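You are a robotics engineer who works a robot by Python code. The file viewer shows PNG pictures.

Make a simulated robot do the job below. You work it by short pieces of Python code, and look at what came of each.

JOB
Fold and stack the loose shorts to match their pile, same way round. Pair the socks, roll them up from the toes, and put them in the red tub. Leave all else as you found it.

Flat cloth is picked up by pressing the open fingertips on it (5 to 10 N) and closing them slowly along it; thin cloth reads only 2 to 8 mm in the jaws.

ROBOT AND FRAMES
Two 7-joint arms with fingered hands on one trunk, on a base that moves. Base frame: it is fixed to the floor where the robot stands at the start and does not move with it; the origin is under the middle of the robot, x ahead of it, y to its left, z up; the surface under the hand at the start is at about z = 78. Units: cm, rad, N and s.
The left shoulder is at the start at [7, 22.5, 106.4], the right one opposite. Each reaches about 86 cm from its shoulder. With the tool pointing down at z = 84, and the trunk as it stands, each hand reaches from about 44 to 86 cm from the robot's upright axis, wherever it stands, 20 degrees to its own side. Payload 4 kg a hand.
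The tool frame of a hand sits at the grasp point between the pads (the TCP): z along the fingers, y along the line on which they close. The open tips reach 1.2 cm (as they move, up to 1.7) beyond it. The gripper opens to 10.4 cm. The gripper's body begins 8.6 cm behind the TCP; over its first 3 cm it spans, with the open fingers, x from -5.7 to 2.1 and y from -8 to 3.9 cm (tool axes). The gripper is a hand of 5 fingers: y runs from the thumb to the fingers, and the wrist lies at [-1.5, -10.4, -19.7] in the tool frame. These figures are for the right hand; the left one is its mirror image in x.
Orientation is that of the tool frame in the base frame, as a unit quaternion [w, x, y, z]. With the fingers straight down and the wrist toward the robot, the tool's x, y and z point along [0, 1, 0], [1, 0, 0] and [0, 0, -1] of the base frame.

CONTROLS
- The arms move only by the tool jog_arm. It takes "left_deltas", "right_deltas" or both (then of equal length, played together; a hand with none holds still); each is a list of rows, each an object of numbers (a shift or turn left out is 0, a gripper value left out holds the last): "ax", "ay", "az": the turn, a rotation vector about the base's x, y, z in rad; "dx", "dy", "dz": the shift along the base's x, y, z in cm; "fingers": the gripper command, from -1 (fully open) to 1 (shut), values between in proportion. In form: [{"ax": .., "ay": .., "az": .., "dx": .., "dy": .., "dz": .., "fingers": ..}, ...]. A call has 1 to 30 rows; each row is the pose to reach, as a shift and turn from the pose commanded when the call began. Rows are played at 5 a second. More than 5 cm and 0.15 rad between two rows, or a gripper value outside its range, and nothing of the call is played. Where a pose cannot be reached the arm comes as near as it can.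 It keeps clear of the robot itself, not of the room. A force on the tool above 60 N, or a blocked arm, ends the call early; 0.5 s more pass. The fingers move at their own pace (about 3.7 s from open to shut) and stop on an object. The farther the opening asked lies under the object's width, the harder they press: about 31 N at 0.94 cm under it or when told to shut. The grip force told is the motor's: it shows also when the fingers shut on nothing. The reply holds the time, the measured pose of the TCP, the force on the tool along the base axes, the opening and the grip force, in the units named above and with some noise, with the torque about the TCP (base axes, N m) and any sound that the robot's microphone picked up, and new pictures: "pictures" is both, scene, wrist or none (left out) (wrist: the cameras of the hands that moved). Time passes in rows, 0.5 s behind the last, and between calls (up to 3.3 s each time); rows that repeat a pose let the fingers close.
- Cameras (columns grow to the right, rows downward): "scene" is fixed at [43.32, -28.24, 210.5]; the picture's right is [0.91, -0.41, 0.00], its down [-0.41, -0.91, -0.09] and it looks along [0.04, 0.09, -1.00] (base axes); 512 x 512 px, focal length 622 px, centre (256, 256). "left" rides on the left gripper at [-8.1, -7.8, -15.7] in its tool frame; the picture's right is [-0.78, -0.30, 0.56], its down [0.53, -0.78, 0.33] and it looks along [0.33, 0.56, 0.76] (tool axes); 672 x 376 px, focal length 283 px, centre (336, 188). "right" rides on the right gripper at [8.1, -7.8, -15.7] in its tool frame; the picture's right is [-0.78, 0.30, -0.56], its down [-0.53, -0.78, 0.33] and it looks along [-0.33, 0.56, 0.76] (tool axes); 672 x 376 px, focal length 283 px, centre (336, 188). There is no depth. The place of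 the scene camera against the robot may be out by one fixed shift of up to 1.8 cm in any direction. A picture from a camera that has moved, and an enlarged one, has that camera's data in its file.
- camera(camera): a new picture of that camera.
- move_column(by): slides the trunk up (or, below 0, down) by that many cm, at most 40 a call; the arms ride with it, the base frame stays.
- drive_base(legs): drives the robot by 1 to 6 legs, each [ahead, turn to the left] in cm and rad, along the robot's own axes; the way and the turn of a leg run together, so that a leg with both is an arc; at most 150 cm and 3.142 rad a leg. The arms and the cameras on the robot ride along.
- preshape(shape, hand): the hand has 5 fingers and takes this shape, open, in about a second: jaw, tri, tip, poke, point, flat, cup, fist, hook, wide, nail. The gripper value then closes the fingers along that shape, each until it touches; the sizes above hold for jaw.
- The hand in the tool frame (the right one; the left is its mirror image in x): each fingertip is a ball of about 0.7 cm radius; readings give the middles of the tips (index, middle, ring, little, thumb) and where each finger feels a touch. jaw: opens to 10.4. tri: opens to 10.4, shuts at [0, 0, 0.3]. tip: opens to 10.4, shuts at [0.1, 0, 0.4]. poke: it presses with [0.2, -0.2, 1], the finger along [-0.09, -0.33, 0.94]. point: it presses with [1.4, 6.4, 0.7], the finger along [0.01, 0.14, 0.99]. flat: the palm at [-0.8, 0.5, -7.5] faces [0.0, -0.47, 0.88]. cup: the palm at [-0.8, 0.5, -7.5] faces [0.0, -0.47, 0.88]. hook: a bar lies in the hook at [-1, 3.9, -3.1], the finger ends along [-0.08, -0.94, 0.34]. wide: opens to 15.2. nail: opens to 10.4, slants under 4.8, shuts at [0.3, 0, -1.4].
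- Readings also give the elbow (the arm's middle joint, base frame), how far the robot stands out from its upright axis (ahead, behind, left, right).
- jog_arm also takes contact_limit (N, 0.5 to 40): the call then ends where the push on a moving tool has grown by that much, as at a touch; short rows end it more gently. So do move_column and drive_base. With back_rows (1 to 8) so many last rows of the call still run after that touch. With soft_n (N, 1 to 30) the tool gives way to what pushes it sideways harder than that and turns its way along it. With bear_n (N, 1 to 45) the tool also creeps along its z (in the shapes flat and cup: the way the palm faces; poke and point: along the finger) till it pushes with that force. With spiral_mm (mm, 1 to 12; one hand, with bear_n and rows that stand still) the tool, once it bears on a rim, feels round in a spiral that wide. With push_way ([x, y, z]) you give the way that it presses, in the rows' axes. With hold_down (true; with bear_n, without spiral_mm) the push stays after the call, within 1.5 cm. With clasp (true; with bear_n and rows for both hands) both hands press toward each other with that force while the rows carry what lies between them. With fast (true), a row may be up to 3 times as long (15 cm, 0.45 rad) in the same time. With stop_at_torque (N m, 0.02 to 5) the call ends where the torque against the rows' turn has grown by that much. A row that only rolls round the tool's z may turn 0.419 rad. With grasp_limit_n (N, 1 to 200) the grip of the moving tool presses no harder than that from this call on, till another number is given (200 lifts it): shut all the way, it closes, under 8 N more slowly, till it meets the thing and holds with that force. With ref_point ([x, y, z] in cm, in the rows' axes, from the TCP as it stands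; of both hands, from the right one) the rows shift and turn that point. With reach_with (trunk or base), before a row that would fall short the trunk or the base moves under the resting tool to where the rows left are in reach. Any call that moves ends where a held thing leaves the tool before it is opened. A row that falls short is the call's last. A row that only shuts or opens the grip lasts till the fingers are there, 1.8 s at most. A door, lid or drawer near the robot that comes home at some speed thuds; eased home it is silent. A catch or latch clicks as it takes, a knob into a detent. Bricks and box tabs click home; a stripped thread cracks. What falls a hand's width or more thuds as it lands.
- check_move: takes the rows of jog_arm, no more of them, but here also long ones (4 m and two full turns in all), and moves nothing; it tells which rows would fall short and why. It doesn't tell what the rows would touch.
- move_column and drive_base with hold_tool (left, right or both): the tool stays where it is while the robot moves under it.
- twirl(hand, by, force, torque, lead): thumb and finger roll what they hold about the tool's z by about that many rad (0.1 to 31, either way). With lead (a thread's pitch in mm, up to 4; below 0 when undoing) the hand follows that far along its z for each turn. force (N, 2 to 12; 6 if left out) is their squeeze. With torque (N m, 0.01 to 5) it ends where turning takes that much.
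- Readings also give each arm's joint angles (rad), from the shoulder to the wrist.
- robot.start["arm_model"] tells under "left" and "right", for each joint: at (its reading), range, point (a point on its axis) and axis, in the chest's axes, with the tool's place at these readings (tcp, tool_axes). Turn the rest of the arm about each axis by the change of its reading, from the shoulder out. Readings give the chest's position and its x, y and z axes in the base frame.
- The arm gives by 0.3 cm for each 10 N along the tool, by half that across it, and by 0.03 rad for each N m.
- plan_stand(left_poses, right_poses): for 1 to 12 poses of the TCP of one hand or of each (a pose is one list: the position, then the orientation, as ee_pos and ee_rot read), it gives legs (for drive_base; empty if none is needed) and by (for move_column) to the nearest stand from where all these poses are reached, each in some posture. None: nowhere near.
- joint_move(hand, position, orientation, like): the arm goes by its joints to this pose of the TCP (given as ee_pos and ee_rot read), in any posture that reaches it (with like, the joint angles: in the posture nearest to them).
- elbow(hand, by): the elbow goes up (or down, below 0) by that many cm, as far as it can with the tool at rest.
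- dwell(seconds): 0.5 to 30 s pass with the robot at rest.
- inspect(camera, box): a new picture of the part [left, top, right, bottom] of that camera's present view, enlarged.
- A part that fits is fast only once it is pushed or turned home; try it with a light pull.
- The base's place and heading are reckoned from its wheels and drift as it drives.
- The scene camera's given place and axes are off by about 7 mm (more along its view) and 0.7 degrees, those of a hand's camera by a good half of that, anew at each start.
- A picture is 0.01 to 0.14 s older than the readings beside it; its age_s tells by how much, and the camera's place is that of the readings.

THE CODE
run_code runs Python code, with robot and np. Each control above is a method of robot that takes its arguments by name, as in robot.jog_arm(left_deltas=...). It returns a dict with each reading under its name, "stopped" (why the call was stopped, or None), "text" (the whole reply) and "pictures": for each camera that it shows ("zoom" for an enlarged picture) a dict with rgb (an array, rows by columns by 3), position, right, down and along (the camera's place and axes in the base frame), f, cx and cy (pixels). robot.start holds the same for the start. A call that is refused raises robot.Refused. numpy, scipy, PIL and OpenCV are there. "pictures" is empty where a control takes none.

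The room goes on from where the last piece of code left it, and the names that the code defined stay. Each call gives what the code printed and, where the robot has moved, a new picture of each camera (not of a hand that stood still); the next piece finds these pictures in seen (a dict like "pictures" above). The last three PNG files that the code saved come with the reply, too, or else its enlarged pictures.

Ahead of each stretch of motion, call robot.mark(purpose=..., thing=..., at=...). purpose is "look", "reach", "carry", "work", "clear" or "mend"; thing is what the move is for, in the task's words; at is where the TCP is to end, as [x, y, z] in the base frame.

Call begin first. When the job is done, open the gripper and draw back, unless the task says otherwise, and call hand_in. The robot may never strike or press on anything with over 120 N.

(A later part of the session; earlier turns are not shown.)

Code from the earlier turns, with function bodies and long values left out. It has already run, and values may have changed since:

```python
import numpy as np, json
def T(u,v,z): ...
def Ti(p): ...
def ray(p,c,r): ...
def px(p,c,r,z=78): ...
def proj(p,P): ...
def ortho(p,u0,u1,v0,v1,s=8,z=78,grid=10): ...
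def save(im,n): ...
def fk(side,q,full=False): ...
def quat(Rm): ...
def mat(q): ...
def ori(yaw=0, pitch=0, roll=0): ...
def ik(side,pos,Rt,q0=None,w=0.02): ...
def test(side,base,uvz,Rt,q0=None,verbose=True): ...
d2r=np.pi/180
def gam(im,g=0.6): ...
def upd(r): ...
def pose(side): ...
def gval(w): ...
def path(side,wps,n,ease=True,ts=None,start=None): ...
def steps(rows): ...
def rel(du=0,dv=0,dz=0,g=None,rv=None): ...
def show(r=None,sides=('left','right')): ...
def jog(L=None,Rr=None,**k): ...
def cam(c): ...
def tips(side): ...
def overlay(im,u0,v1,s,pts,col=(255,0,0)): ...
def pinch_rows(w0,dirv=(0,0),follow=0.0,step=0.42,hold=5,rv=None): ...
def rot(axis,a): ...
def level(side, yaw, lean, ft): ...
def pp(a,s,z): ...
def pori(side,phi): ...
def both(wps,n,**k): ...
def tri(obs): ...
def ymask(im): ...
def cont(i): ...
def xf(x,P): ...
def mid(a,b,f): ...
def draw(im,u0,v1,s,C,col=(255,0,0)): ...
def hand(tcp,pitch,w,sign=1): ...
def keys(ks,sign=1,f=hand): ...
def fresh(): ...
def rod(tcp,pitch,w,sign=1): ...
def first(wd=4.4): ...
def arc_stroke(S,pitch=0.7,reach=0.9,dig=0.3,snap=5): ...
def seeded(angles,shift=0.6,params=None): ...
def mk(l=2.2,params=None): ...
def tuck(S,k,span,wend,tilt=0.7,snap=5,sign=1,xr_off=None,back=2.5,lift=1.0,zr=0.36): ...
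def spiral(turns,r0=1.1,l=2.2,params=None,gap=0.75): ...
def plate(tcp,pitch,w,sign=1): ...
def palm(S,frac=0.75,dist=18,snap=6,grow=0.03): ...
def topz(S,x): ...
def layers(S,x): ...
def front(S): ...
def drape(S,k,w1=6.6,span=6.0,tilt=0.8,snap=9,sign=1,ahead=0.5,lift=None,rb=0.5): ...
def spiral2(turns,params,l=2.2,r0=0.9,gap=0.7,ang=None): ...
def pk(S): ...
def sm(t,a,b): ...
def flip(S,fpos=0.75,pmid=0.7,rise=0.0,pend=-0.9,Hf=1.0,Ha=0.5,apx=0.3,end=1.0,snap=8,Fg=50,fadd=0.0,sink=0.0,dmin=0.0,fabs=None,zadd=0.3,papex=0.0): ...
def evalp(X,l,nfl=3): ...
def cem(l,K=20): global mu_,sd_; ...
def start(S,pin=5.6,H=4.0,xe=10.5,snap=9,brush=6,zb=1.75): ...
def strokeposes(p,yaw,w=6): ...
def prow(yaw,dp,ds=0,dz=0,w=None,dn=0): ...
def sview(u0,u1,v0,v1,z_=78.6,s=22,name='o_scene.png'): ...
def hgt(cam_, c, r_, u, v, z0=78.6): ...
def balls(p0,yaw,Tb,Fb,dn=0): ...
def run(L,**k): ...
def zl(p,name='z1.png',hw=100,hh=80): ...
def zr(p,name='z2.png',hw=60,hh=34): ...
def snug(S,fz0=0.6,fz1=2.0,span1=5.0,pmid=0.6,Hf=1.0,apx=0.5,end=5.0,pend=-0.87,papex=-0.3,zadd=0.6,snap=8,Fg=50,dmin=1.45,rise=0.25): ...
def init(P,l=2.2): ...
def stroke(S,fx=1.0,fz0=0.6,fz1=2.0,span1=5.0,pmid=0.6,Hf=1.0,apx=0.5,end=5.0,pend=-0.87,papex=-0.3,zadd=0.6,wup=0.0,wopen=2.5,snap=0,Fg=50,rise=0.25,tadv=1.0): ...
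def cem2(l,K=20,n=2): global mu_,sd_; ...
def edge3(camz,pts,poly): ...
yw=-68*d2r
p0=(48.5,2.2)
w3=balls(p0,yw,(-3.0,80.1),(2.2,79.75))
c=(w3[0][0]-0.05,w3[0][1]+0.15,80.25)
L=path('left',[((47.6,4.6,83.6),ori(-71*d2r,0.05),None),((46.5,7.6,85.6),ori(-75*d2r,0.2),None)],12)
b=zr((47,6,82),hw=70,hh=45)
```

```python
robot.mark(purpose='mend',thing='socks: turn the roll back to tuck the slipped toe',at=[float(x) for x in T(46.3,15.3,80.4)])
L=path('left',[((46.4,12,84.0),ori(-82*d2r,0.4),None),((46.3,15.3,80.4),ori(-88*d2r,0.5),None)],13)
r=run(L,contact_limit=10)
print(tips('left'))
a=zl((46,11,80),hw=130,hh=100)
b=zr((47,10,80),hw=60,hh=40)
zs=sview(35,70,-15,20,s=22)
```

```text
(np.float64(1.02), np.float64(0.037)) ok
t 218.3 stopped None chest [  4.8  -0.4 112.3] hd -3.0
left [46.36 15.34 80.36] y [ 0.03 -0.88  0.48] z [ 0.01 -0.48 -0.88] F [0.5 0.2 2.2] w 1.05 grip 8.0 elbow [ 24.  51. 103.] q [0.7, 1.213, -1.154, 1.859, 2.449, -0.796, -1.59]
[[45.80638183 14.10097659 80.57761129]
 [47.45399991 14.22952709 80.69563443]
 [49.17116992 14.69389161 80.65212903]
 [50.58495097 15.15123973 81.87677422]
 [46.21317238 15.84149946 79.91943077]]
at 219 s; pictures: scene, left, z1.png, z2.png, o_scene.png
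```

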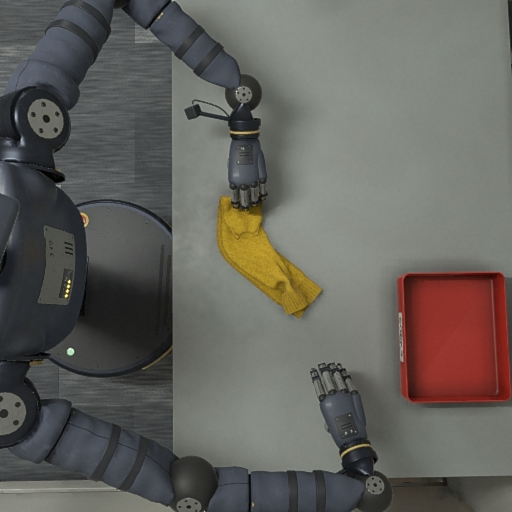

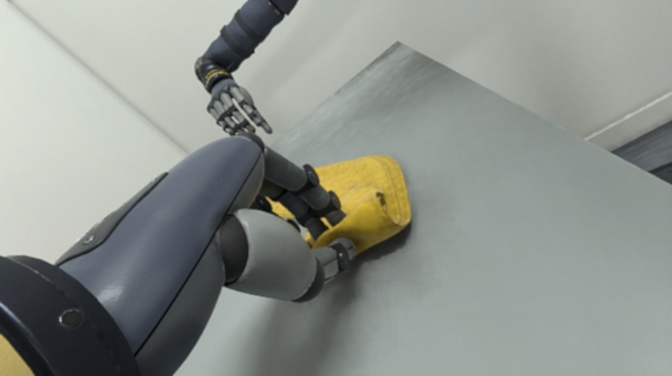

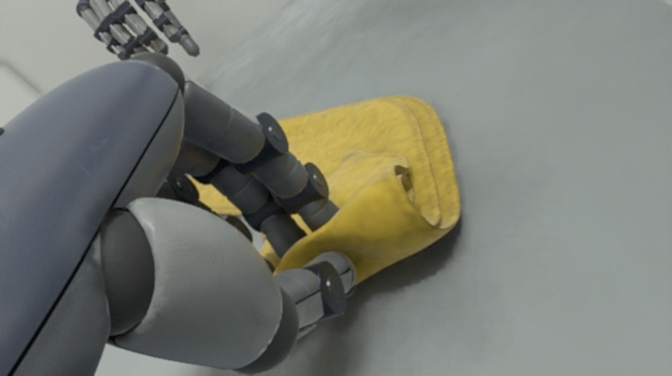

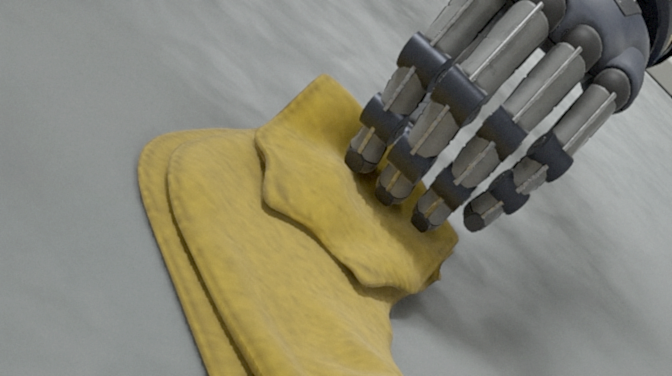

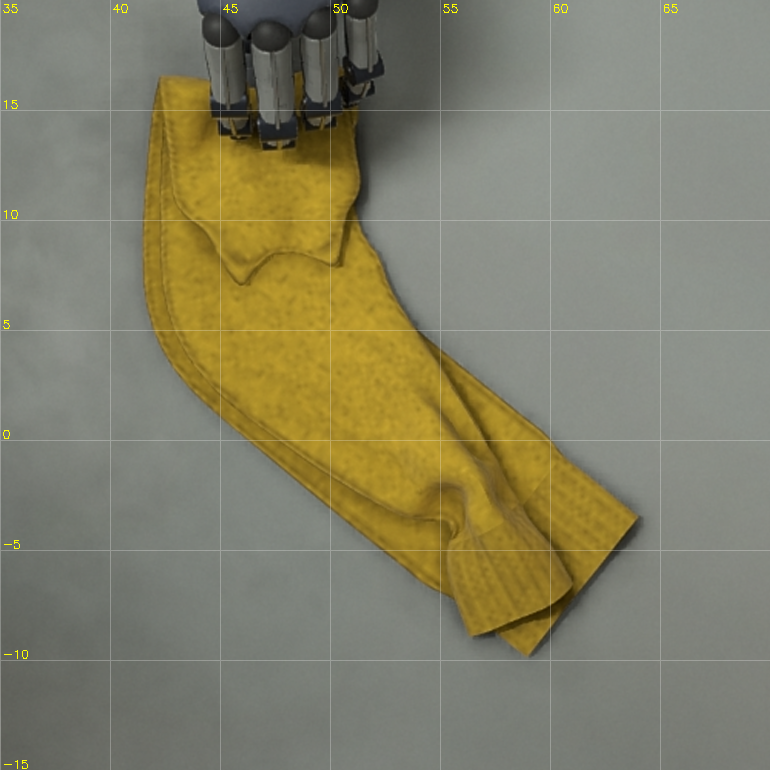

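```python
L=path('left',[((46.35,15.9,80.7),None,2.8),((46.4,15.4,83.0),ori(-88*d2r,0.4),4.0),((46.5,13.8,84.0),ori(-88*d2r,0.15),4.2)],12,ts=[0,0.35,0.7,1])
r=run(L)
a=zl((46,12,80),hw=110,hh=80)
b=zr((47,12,80),hw=45,hh=28)
zs=sview(36,58,0,22,s=36)
```

```text
(np.float64(0.87), np.float64(0.07)) ok
t 221.4 stopped None chest [  4.8  -0.4 112.3] hd -3.0
left [46.41 13.79 84.  ] y [ 0.03 -0.99  0.15] z [ 0.01 -0.15 -0.99] F [-0.6  1.1  0.5] w 4.1 grip 0.1 elbow [ 27.  51. 106.] q [1.063, 1.175, -1.321, 2.063, 1.866, -0.85, -0.853]
at 221 s; pictures: scene, left, z1.png, z2.png, o_scene.png
```

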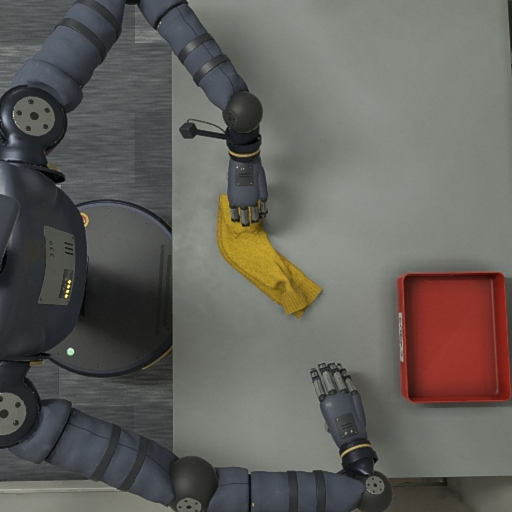

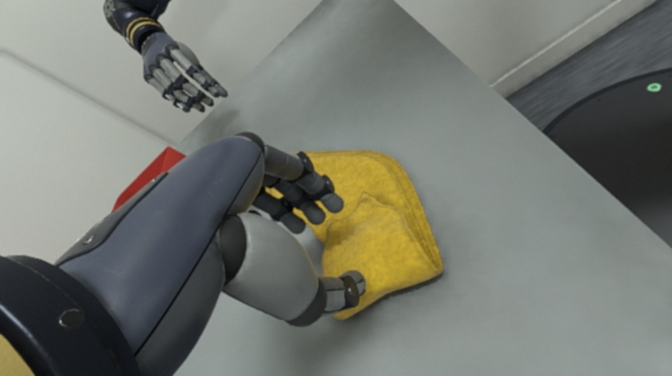

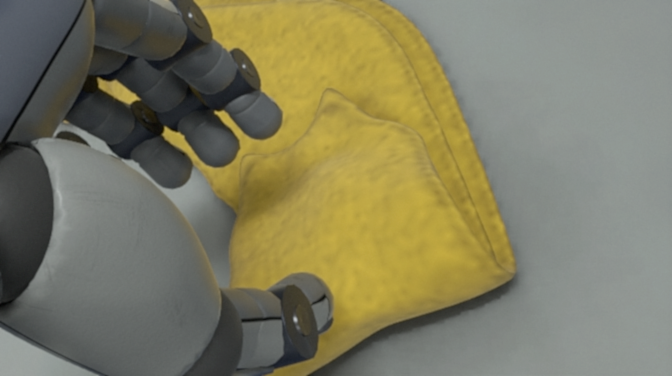

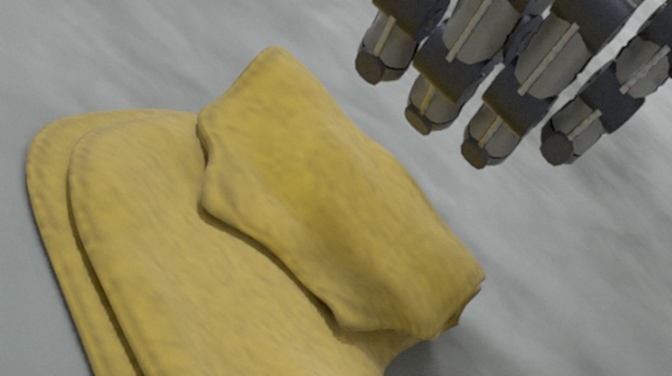

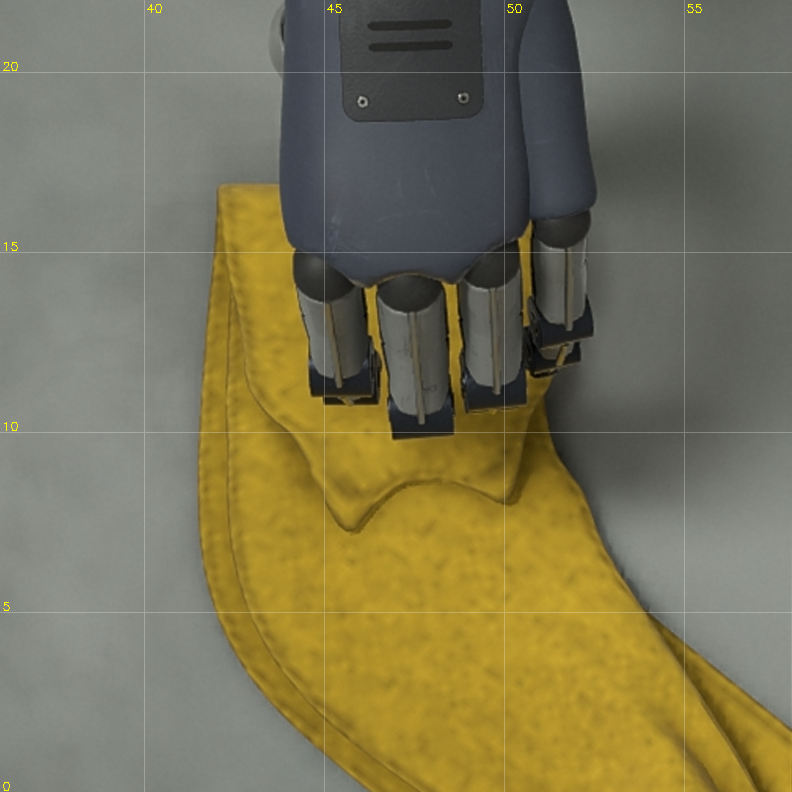

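```python
print(px(a,330,185,80.2),px(a,395,155,80.0),px(a,260,225,80.2))
robot.mark(purpose='work',thing='socks: tuck the toes under to start the roll again',at=[float(x) for x in T(46.5,12.5,80.2)])
yw=-88*d2r; p0=(46.6,12.5)
w2=balls(p0,yw,(-2.2,81.6),(2.3,81.3)); w3=balls(p0,yw,(-2.2,80.1),(2.2,79.7))
L=path('left',[w2,w3],7)
L2=path('left',[((46.6,12.6,80.2),ori(yw,-0.08),0.0)],8,ease=False,start=None)
r=run(L,contact_limit=10)
print(tips('left'))
a=zl((46,12,80),hw=110,hh=80)
b=zr((47,12,80),hw=45,hh=28)
```

```text
[46.10600318 11.83243014 80.2       ] [43.62645533 11.91858002 80.        ] [49.20035079 11.86242929 80.2       ]
(np.float64(0.86), np.float64(0.045)) ok
t 223.7 stopped None chest [  4.8  -0.4 112.3] hd -3.0
left [46.63 12.45 80.28] y [ 0.04 -1.   -0.07] z [-0.01  0.07 -1.  ] F [-0.6  0.6  2.8] w 3.04 grip 0.1 elbow [ 32.  48. 104.] q [1.121, 1.016, -1.415, 2.046, 1.553, -0.97, -0.559]
[[46.09707303 10.28428416 79.76922107]
 [47.79558058 10.35600265 79.76387536]
 [49.55086477 10.26956174 80.03774645]
 [51.05591012 10.00500055 81.28303592]
 [46.50579913 14.76738977 80.13323638]]
at 224 s; pictures: scene, left, z1.png, z2.png
```

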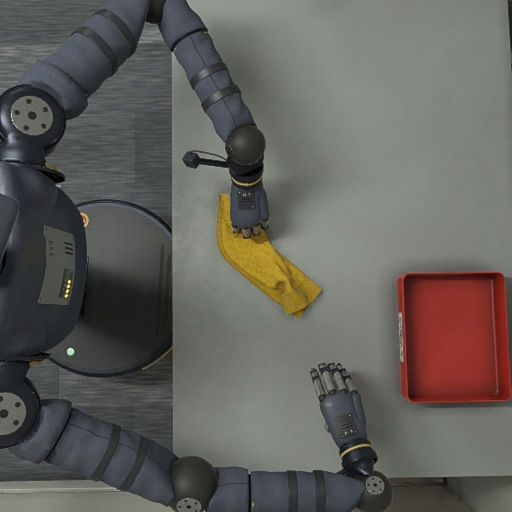

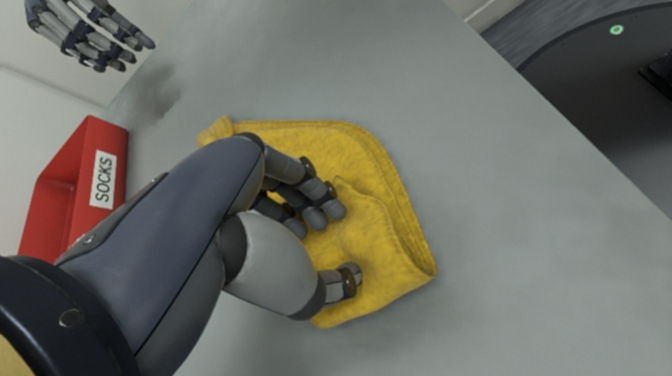

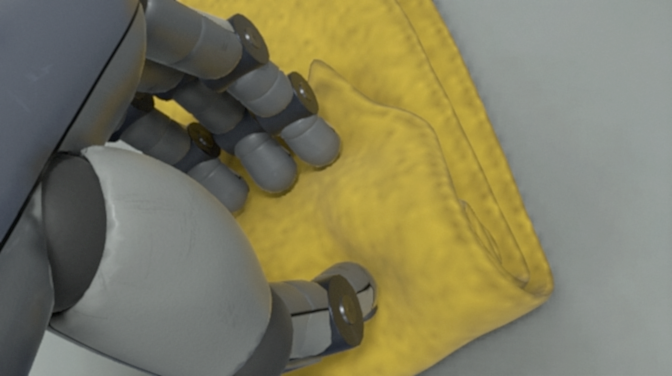

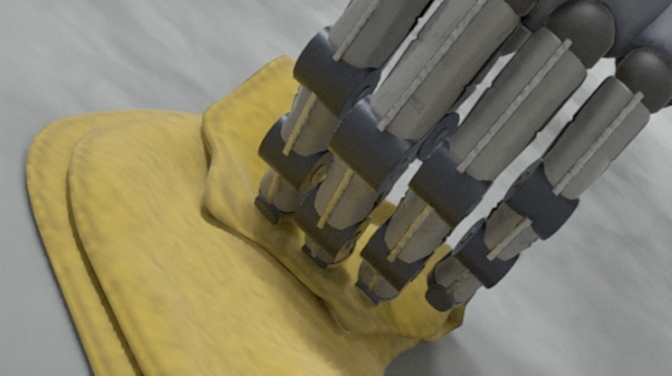

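```python
L=path('left',[((46.63,12.55,80.25),None,0.0)],8,ease=False)
L+= [dict(L[-1],fingers=1.0)]*2
r=run(L,grasp_limit_n=8)
print(tips('left'))
a=zl((46,12,80),hw=110,hh=80,name='z0.png')
if r['left_width']>0.5:
    L=path('left',[((46.6,14.0,82.6),ori(yw,-0.25),None),((46.6,15.0,83.6),ori(yw,-0.7),None)],10)
    r=run(L)
    print(tips('left'))
    a=zl((46,15,82),hw=110,hh=80)
    b=zr((47,14,81.5),hw=55,hh=36)
```

```text
(np.float64(0.01), np.float64(0.0)) ok
t 226.5 stopped None chest [  4.8  -0.4 112.3] hd -3.0
left [46.65 12.55 80.26] y [ 0.04 -1.   -0.07] z [-0.01  0.07 -1.  ] F [-0.9 -0.1  2. ] w 0.94 grip 8.0 elbow [ 32.  48. 104.] q [1.119, 1.019, -1.414, 2.046, 1.557, -0.97, -0.564]
  | left_mean force: [-0.87, 0.25, 1.96]
  | right_mean force: [0.72, 1.78, 1.58]
[[46.14276468 11.67534383 79.91054247]
 [47.82099358 11.46533177 79.76513721]
 [49.47275936 12.02605424 80.05524084]
 [51.00091443 11.679655   81.33471325]
 [46.5309156  13.13547421 80.17161357]]
(np.float64(1.0), np.float64(0.078)) ok
t 228.8 stopped None chest [  4.8  -0.5 112.3] hd -3.0
left [46.61 15.04 83.61] y [ 0.03 -0.76 -0.65] z [-0.02  0.65 -0.76] F [ 0.2 -0.9 -0.1] w 0.59 grip 7.8 elbow [ 40.  40. 107.] q [1.384, 0.709, -1.574, 2.016, 1.375, -1.573, -0.169]
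[[46.03177564 14.61545734 82.75367339]
 [47.75290948 14.61167734 82.79707866]
 [49.41298183 14.84492118 83.23884454]
 [50.94187166 13.96926699 84.14808908]
 [46.49048368 15.56499785 83.88467284]]
at 229 s; pictures: scene, left, z0.png, z1.png, z2.png
```

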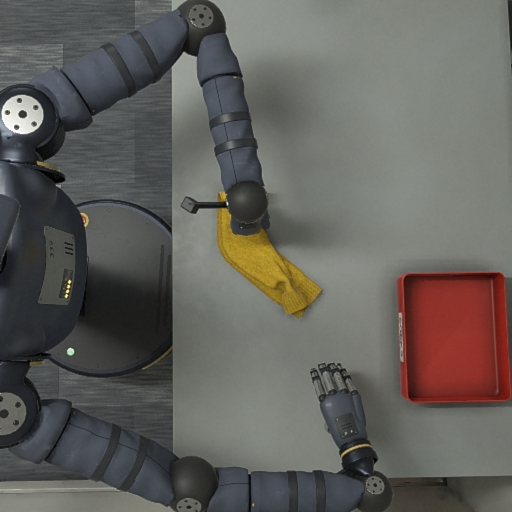

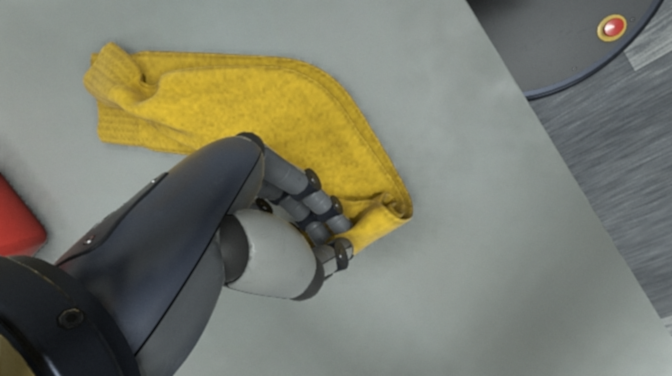

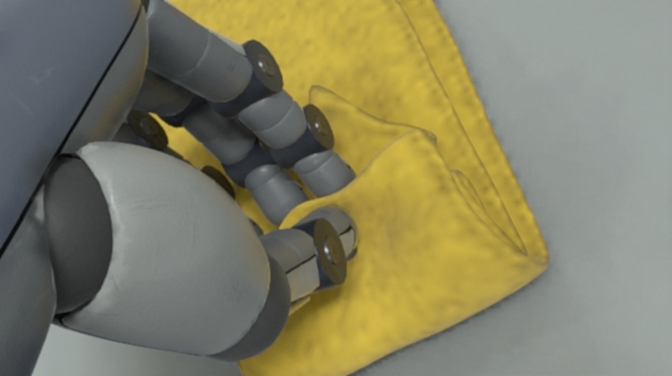

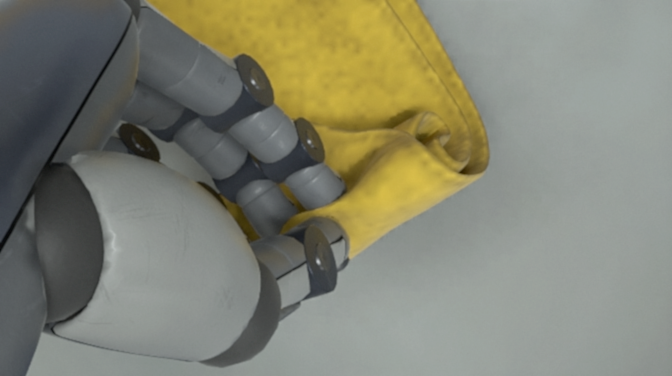

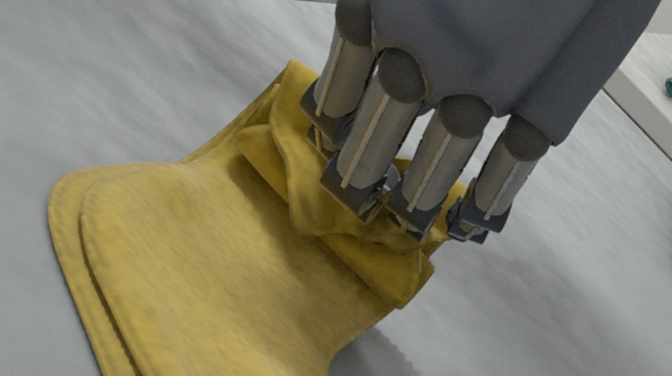

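```python
def tri(c1,p1,c2,p2):
    A=np.zeros((3,3));bb=np.zeros(3); D=[]
    for c_,p_ in ((c1,p1),(c2,p2)):
        d_=ray(c_,*p_); d_/=np.linalg.norm(d_); M=np.eye(3)-np.outer(d_,d_); A+=M; bb+=M@c_['position']; D.append((c_['position'],d_))
    P=np.linalg.solve(A,bb); return np.round(Ti(P),2),round(2*np.linalg.norm(np.cross(P-D[0][0],D[0][1])),2)
a=zl((44.5,14.5,81.5),hw=60,hh=42)
b=zr((46.5,14,81.2),hw=36,hh=22)
zs=sview(38,56,6,22,s=44)
```

```text
at 229 s; pictures: z1.png, z2.png, o_scene.png
```

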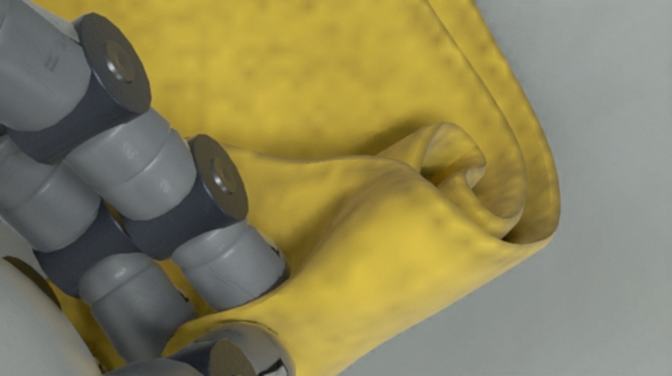

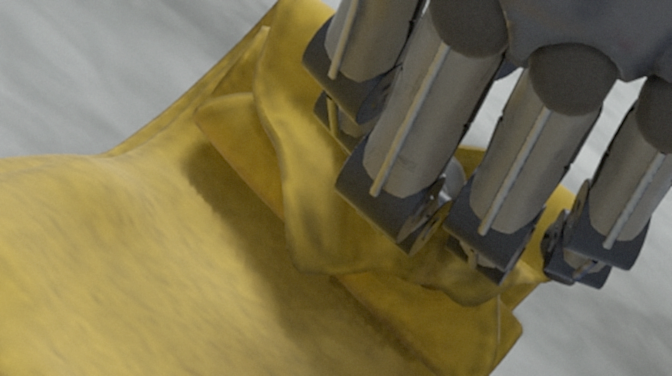

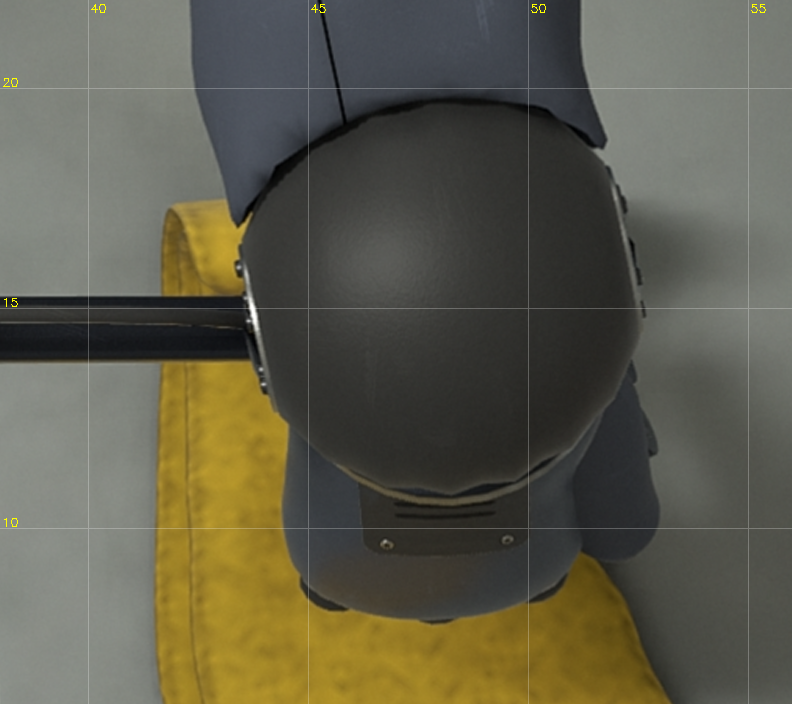

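```python
print('toe tip',tri(a,(195,136),b,(300,268)))
print('inner front corner',tri(a,(440,125),b,(197,115)))
print('toe side',tri(a,(385,157),b,(255,90)))
print('inner far corner on u=51.5:',[px(b,520,325,z) for z in (79,80,81)])
print('toe tip2:',[px(b,470,302,z) for z in (80,81,82)])
print('rear fold', [px(a,550,240,z) for z in (79,80,81)], [px(a,520,215,z) for z in (79,80,81)])
```

```text
toe tip (array([46.91, 12.82, 79.7 ]), np.float64(0.42))
inner front corner (array([42.85, 14.75, 79.94]), np.float64(0.02))
toe side (array([43.62, 14.5 , 81.31]), np.float64(0.08))
inner far corner on u=51.5: [array([49.75595608, 24.34161572, 79.        ]), array([50.2743091 , 20.85460647, 80.        ]), array([50.79266211, 17.36759722, 81.        ])]
toe tip2: [array([49.26453194, 19.2462083 , 80.        ]), array([49.8420054 , 15.85336756, 81.        ]), array([50.41947885, 12.46052682, 82.        ])]
rear fold [array([42.52458942, 17.68995057, 79.        ]), array([42.33996999, 17.36569025, 80.        ]), array([42.15535055, 17.04142993, 81.        ])] [array([42.72615635, 17.03806397, 79.        ]), array([42.53224811, 16.74384451, 80.        ]), array([42.33833988, 16.44962505, 81.        ])]
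at 229 s; pictures: none, as the robot has not moved
```

```python
L=path('left',[((46.6,15.7,83.2),ori(yw,-0.9),None),((46.6,13.0,82.3),ori(yw,-0.9),None),((46.6,11.7,80.95),ori(yw,-0.6),None),((46.6,11.7,80.3),ori(yw,-0.2),None)],18)
r=run(L)
print(tips('left'))
a=zl((45,13,80),hw=80,hh=56)
b=zr((47,12,80),hw=45,hh=28)
```

```text
(np.float64(2.11), np.float64(0.089)) ok
t 233.1 stopped None chest [  4.8  -0.4 112.3] hd -3.0
left [46.57 11.68 80.25] y [ 0.03 -0.98 -0.2 ] z [-0.01  0.2  -0.98] F [ 1.4 -0.7  2.8] w 0.59 grip 7.9 elbow [ 34.  46. 104.] q [1.171, 0.923, -1.442, 2.047, 1.45, -1.098, -0.421]
[[46.04215137 10.91220781 79.63988641]
 [47.71363999 10.90222524 79.78626313]
 [49.37242649 11.31736702 80.04929293]
 [50.88677983 10.98033624 81.28385527]
 [46.45229961 12.27334876 80.23786111]]
at 233 s; pictures: scene, left, z1.png, z2.png
```

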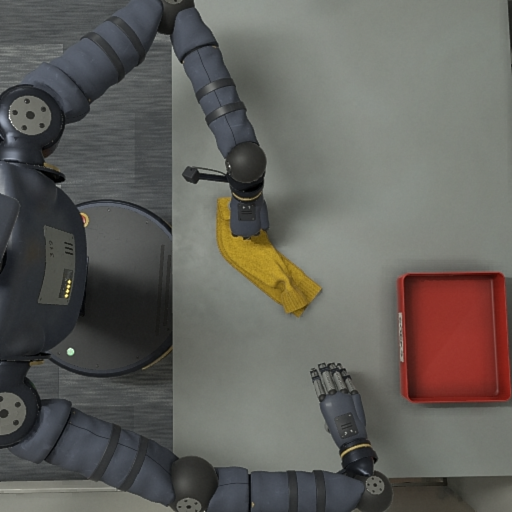

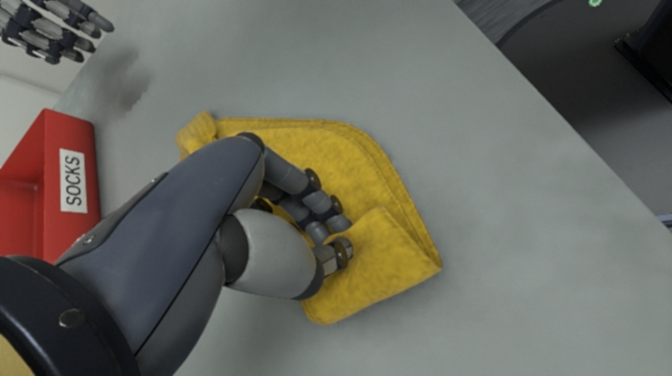

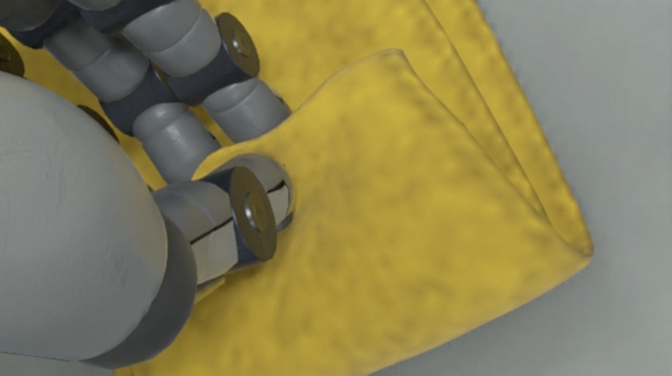

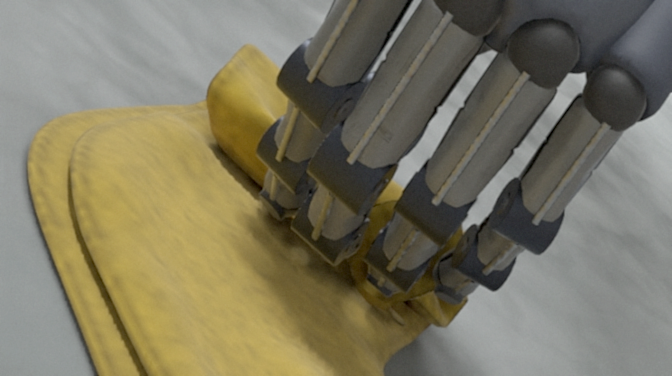

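```python
show()
b=zr((49,11,79.8),hw=22,hh=14)
a=zl((48,11.5,80),hw=50,hh=36)
zs=sview(38,56,4,20,s=44)
```

```text
t 233.1 stopped None chest [  4.8  -0.4 112.3] hd -3.0
left [46.57 11.68 80.25] y [ 0.03 -0.98 -0.2 ] z [-0.01  0.2  -0.98] F [ 1.4 -0.7  2.8] w 0.59 grip 7.9 elbow [ 34.  46. 104.] q [1.171, 0.923, -1.442, 2.047, 1.45, -1.098, -0.421]
right [ 62.96 -23.98  84.99] y [-0.28  0.89  0.35] z [-0.11  0.33 -0.94] F [-0.3  2.1 -0.4] w 7.25 grip 0.0 elbow [ 39. -38. 102.] q [1.183, 0.449, -0.911, 0.606, 1.957, -1.817, -1.768]
at 233 s; pictures: z2.png, z1.png, o_scene.png
```

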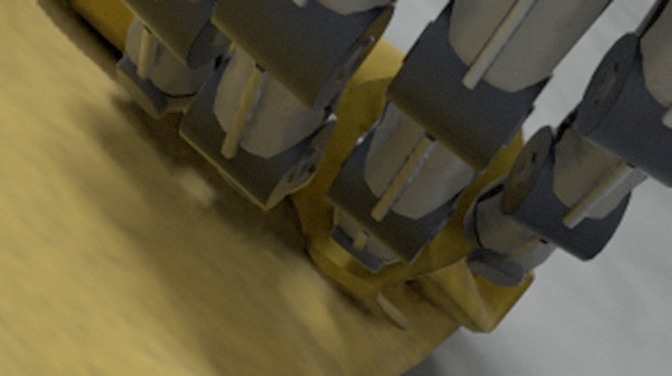

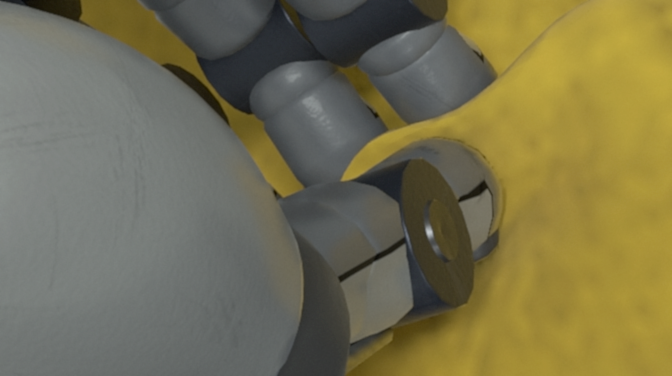

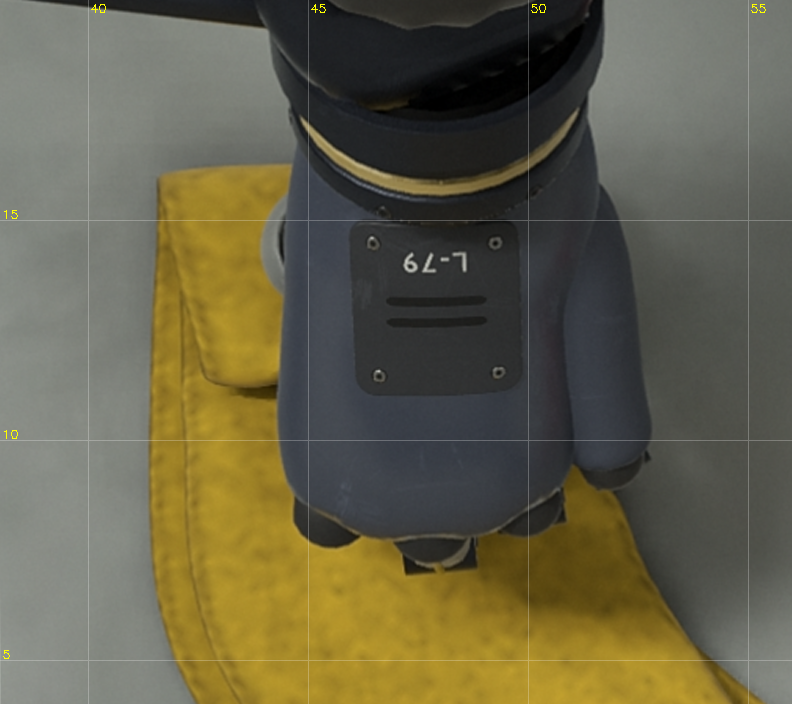

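```python
robot.mark(purpose='clear',thing='socks: let go of the roll, thumb holding it down',at=[float(x) for x in T(46.4,15,83.2)])
p0=(46.55,12.3)
w1=balls(p0,yw,(0,80.1),(2.3,80.5)); w2=balls(p0,yw,(0,80.1),(3.9,81.5)); w3=balls(p0,yw,(-0.3,82.2),(3.8,83.7)); w4=balls(p0,yw,(-4.3,82.0),(0.2,83.7))
L=path('left',[w1,w2,w3,w4],18,ts=[0,0.28,0.52,0.75,1])
r=run(L)
print(tips('left'))
a=zl((46,13,80),hw=90,hh=64)
b=zr((47,13,80),hw=40,hh=25)
zs=sview(38,56,4,20,s=44)
```

```text
(np.float64(0.9), np.float64(0.08)) ok
t 237.3 stopped None chest [  4.8  -0.4 112.3] hd -3.0
left [46.43 14.49 83.13] y [ 0.03 -0.93  0.37] z [ 0.01 -0.37 -0.93] F [-0.5 -1.4  1.3] w 3.31 grip 0.0 elbow [ 25.  52. 104.] q [0.813, 1.223, -1.157, 1.974, 2.201, -0.785, -1.26]
[[45.92682701 12.08169187 83.6703318 ]
 [47.5953456  12.15339726 83.67234575]
 [49.31886831 12.38599409 83.96623036]
 [50.76263519 12.66721609 85.24878695]
 [46.35552756 16.5704901  81.94939999]]
at 237 s; pictures: scene, left, z1.png, z2.png, o_scene.png
```

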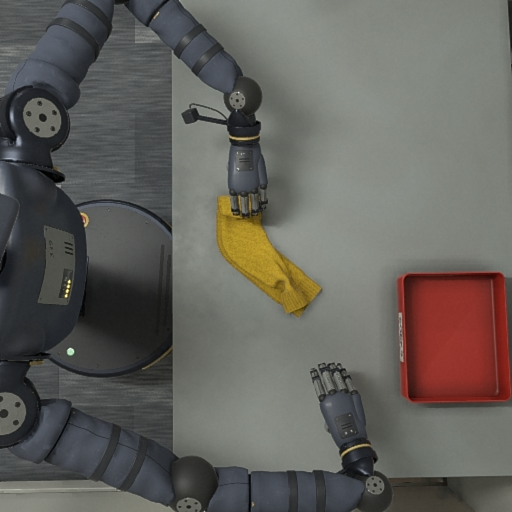

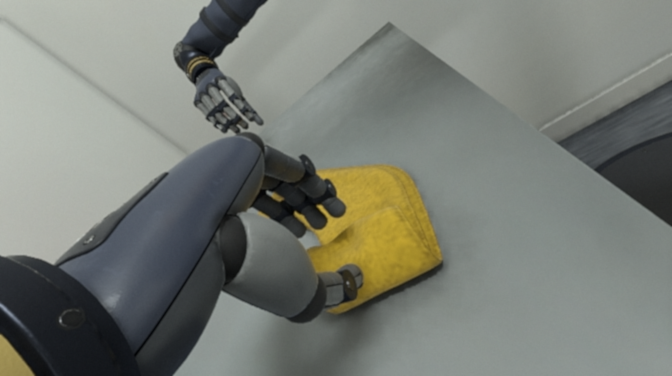

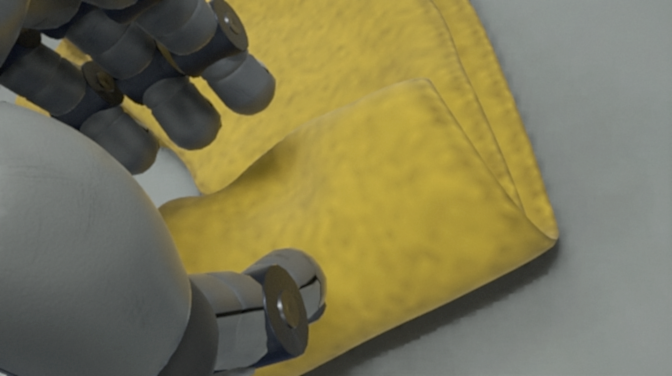

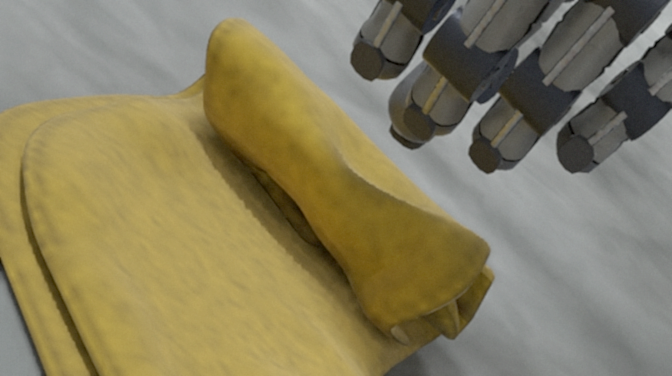

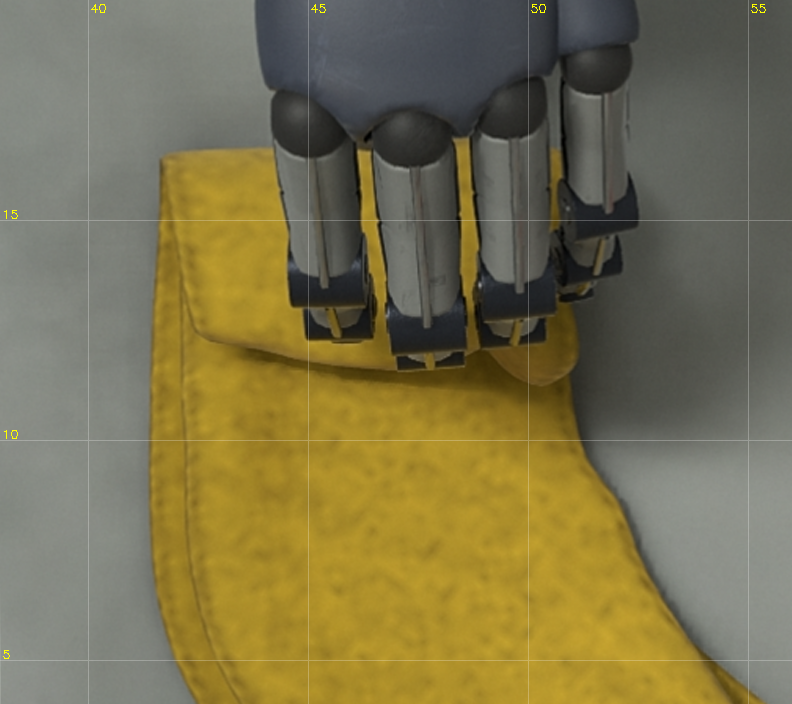

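```python
robot.mark(purpose='reach',thing='socks: rear of the roll, for the next half turn',at=[float(x) for x in T(46.2,15.4,80.4)])
p0=(46.25,16.6)
w1=balls(p0,yw,(-1.4,80.6),(3.7,82.9)); w2=balls(p0,yw,(-1.1,78.98),(3.5,81.1)); 
w3=balls(p0,yw,(0.0,79.05),(2.9,80.8)); 
print(w2[0],w3[0])
L=path('left',[w1,w2],8)
r=run(L,contact_limit=10)
print(tips('left'))
a=zl((46,14,80),hw=90,hh=64,name='z0.png')
if r['stopped'] is None:
    c=(w3[0][0],w3[0][1],w3[0][2]+0.1)
    L=path('left',[w3,(c,ori(yw,0.6),0.0)],9,ts=[0,0.5,1],ease=False); L+=[dict(L[-1],fingers=1.0)]*2
    r=run(L,grasp_limit_n=8)
    print(tips('left'))
    a=zl((46,14,80),hw=90,hh=64)
    b=zr((47,13,80),hw=40,hh=25)
```

```text
(np.float64(46.286548783181246), np.float64(15.55337978763945), np.float64(80.35491258233355)) (np.float64(46.29398732943833), np.float64(15.340367692964959), np.float64(80.21919701091113))
(np.float64(0.5), np.float64(0.018)) ok
t 239.3 stopped None chest [  4.8  -0.4 112.3] hd -3.0
left [46.33 15.5  80.38] y [ 0.03 -0.9   0.44] z [ 0.02 -0.44 -0.9 ] F [0.2 1.  3.1] w 3.47 grip 0.0 elbow [ 24.  52. 103.] q [0.716, 1.222, -1.154, 1.888, 2.368, -0.777, -1.508]
  | left_touch: [-, -, -, -, [-0.39, -2.92, 1.26]]
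[[45.84306496 13.10163692 81.09342708]
 [47.46389349 13.10443253 81.12354444]
 [49.19875311 13.25535259 81.51760693]
 [50.64233883 13.6703025  82.7008131 ]
 [46.21719843 17.70443203 78.97923663]]
(np.float64(0.08), np.float64(0.035)) ok
t 242.2 stopped None chest [  4.8  -0.4 112.3] hd -3.0
left [46.34 15.36 80.29] y [ 0.03 -0.82  0.57] z [ 0.02 -0.57 -0.82] F [-0.2 -0.4  1.4] w 1.36 grip 7.9 elbow [ 23.  51. 102.] q [0.592, 1.199, -1.07, 1.815, 2.574, -0.833, -1.735]
  | left_mean force: [-0.36, -0.39, 1.3]
  | right_mean force: [0.44, 1.96, -0.19]
[[45.79354266 14.05768687 80.79075003]
 [47.52478167 14.06827722 80.65039561]
 [49.1548323  14.62481002 80.92114672]
 [50.59059377 15.22117168 81.9838987 ]
 [46.14857935 15.9704227  79.67079887]]
at 242 s; pictures: scene, left, z0.png, z1.png, z2.png
```

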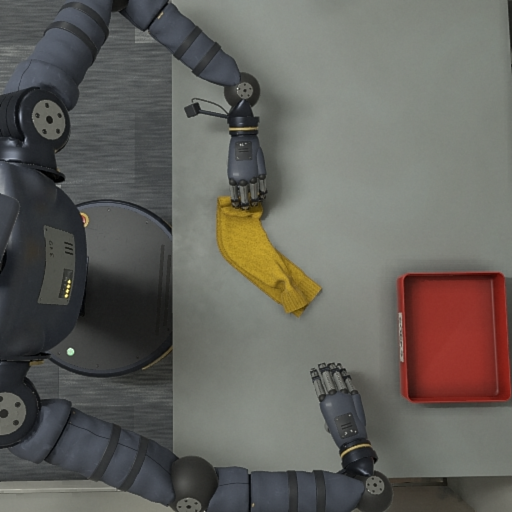

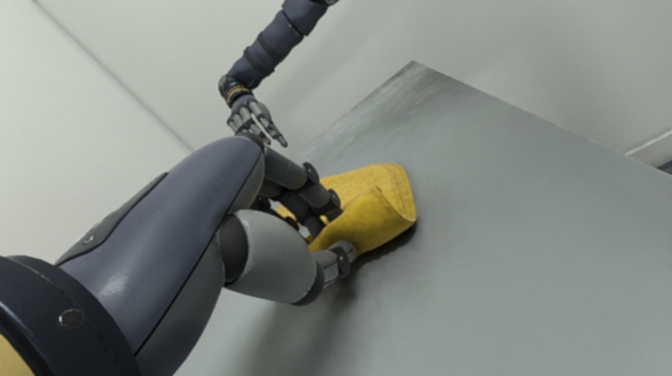

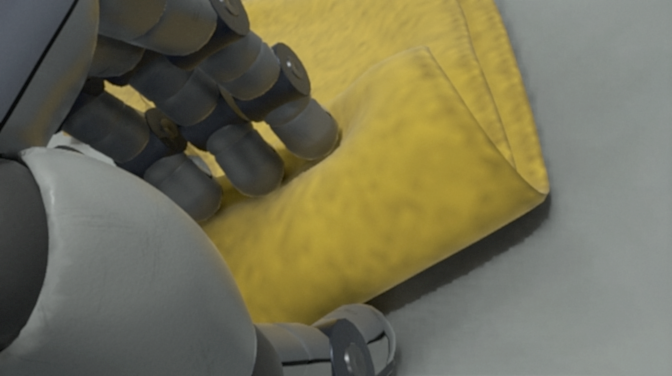

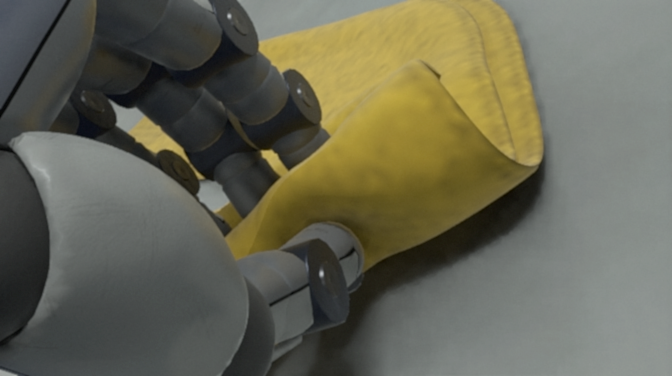

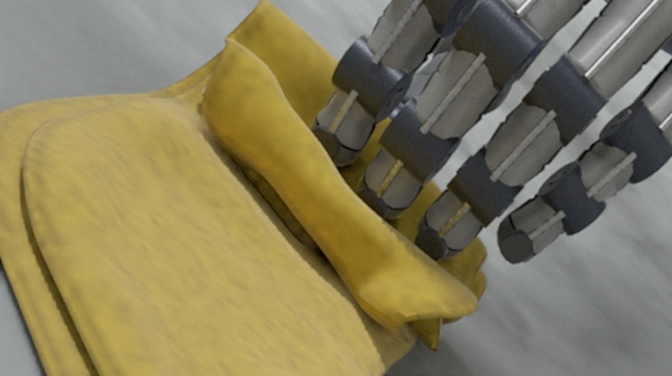

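```python
robot.mark(purpose='work',thing='socks: roll half a turn forward',at=[float(x) for x in T(47.1,7.0,81.1)])
L=path('left',[((46.35,13.7,81.9),ori(-88*d2r,0.2),None),((46.5,11.0,82.5),ori(-85*d2r,-0.4),None),((46.9,7.8,81.8),ori(-78*d2r,-0.85),None),((47.1,7.0,81.1),ori(-76*d2r,-0.38),None)],24)
r=run(L)
print(tips('left'))
a=zl((46,8.5,80),hw=90,hh=64)
b=zr((47,8,80),hw=45,hh=28)
zs=sview(38,56,0,16,s=44)
```

```text
(np.float64(0.84), np.float64(0.13)) ok
t 247.5 stopped None chest [  4.8  -0.4 112.3] hd -3.0
left [47.06  6.96 81.2 ] y [ 0.22 -0.9  -0.37] z [-0.09  0.36 -0.93] F [ 1.5 -0.7  1.5] w 0.9 grip 8.0 elbow [ 40.  39. 104.] q [1.255, 0.681, -1.485, 1.997, 1.293, -1.302, 0.031]
[[46.69169795  5.95773319 80.28794364]
 [48.31406208  6.27107233 80.3153881 ]
 [49.89215029  7.01386702 80.78250014]
 [51.50239653  6.80285313 82.05099539]
 [46.89100289  7.73213701 81.29960988]]
at 248 s; pictures: scene, left, z1.png, z2.png, o_scene.png
```

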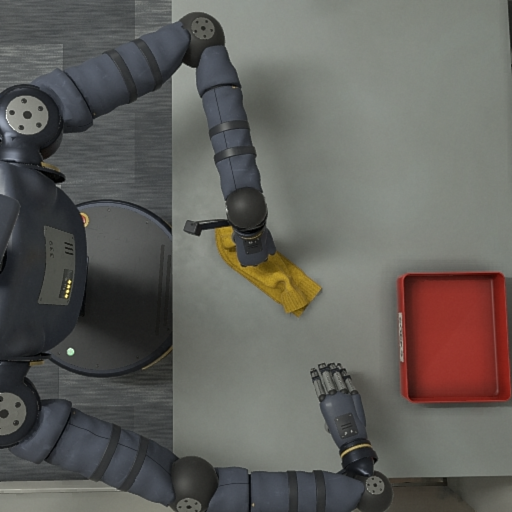

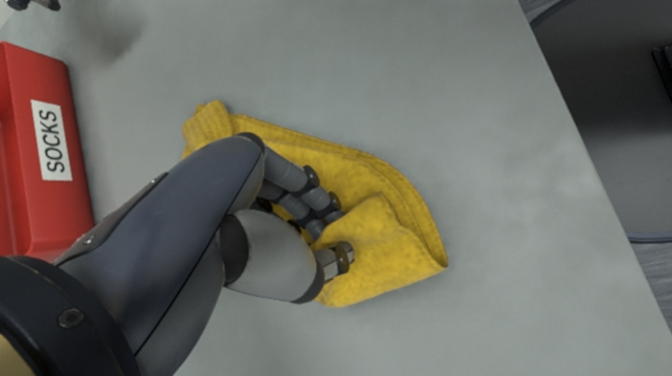

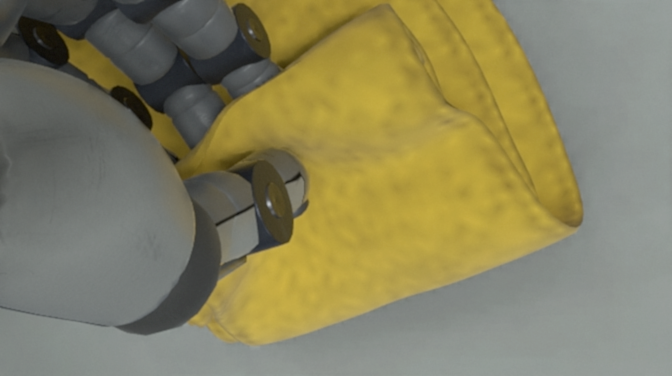

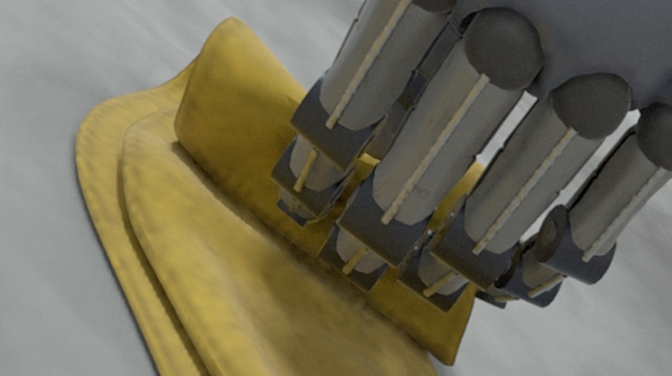

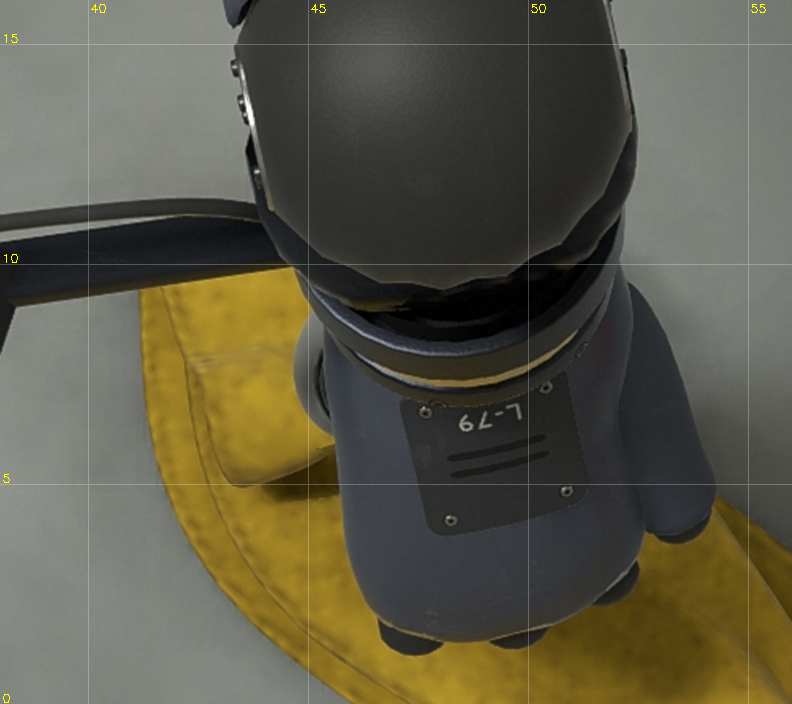

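```python
robot.mark(purpose='clear',thing='socks: let go of the roll, thumb holding it down',at=[float(x) for x in T(46.3,9.6,83.6)])
yw=-76*d2r; p0=(46.98,7.75)
w1=balls(p0,yw,(0,80.7),(2.7,80.15)); w2=balls(p0,yw,(0,80.7),(4.6,80.7)); w3=balls(p0,yw,(-0.2,83.0),(4.6,83.8)); w4=balls(p0,yw,(-4.3,82.6),(0.6,84.2))
L=path('left',[w1,w2,w3,w4],18,ts=[0,0.26,0.5,0.75,1])
r=run(L)
print(tips('left'))
a=zl((46,8,80),hw=90,hh=64)
b=zr((47,8,80),hw=45,hh=28)
zs=sview(36,68,-12,16,s=26)
```

```text
(np.float64(1.03), np.float64(0.053)) ok
t 251.8 stopped None chest [  4.8  -0.4 112.3] hd -3.0
left [46.56  9.7  83.7 ] y [ 0.23 -0.92  0.33] z [ 0.08 -0.32 -0.95] F [ 0.  -0.5  0.6] w 3.67 grip 0.1 elbow [ 26.  51. 104.] q [0.92, 1.182, -1.292, 2.147, 1.719, -0.534, -0.642]
[[46.56280662  7.11703262 84.09296211]
 [48.25571659  7.52032998 84.17300626]
 [49.95827826  7.96875298 84.55615192]
 [51.25567787  8.55519042 85.7056498 ]
 [46.0184181  12.03114566 82.58819165]]
at 252 s; pictures: scene, left, z1.png, z2.png, o_scene.png
```

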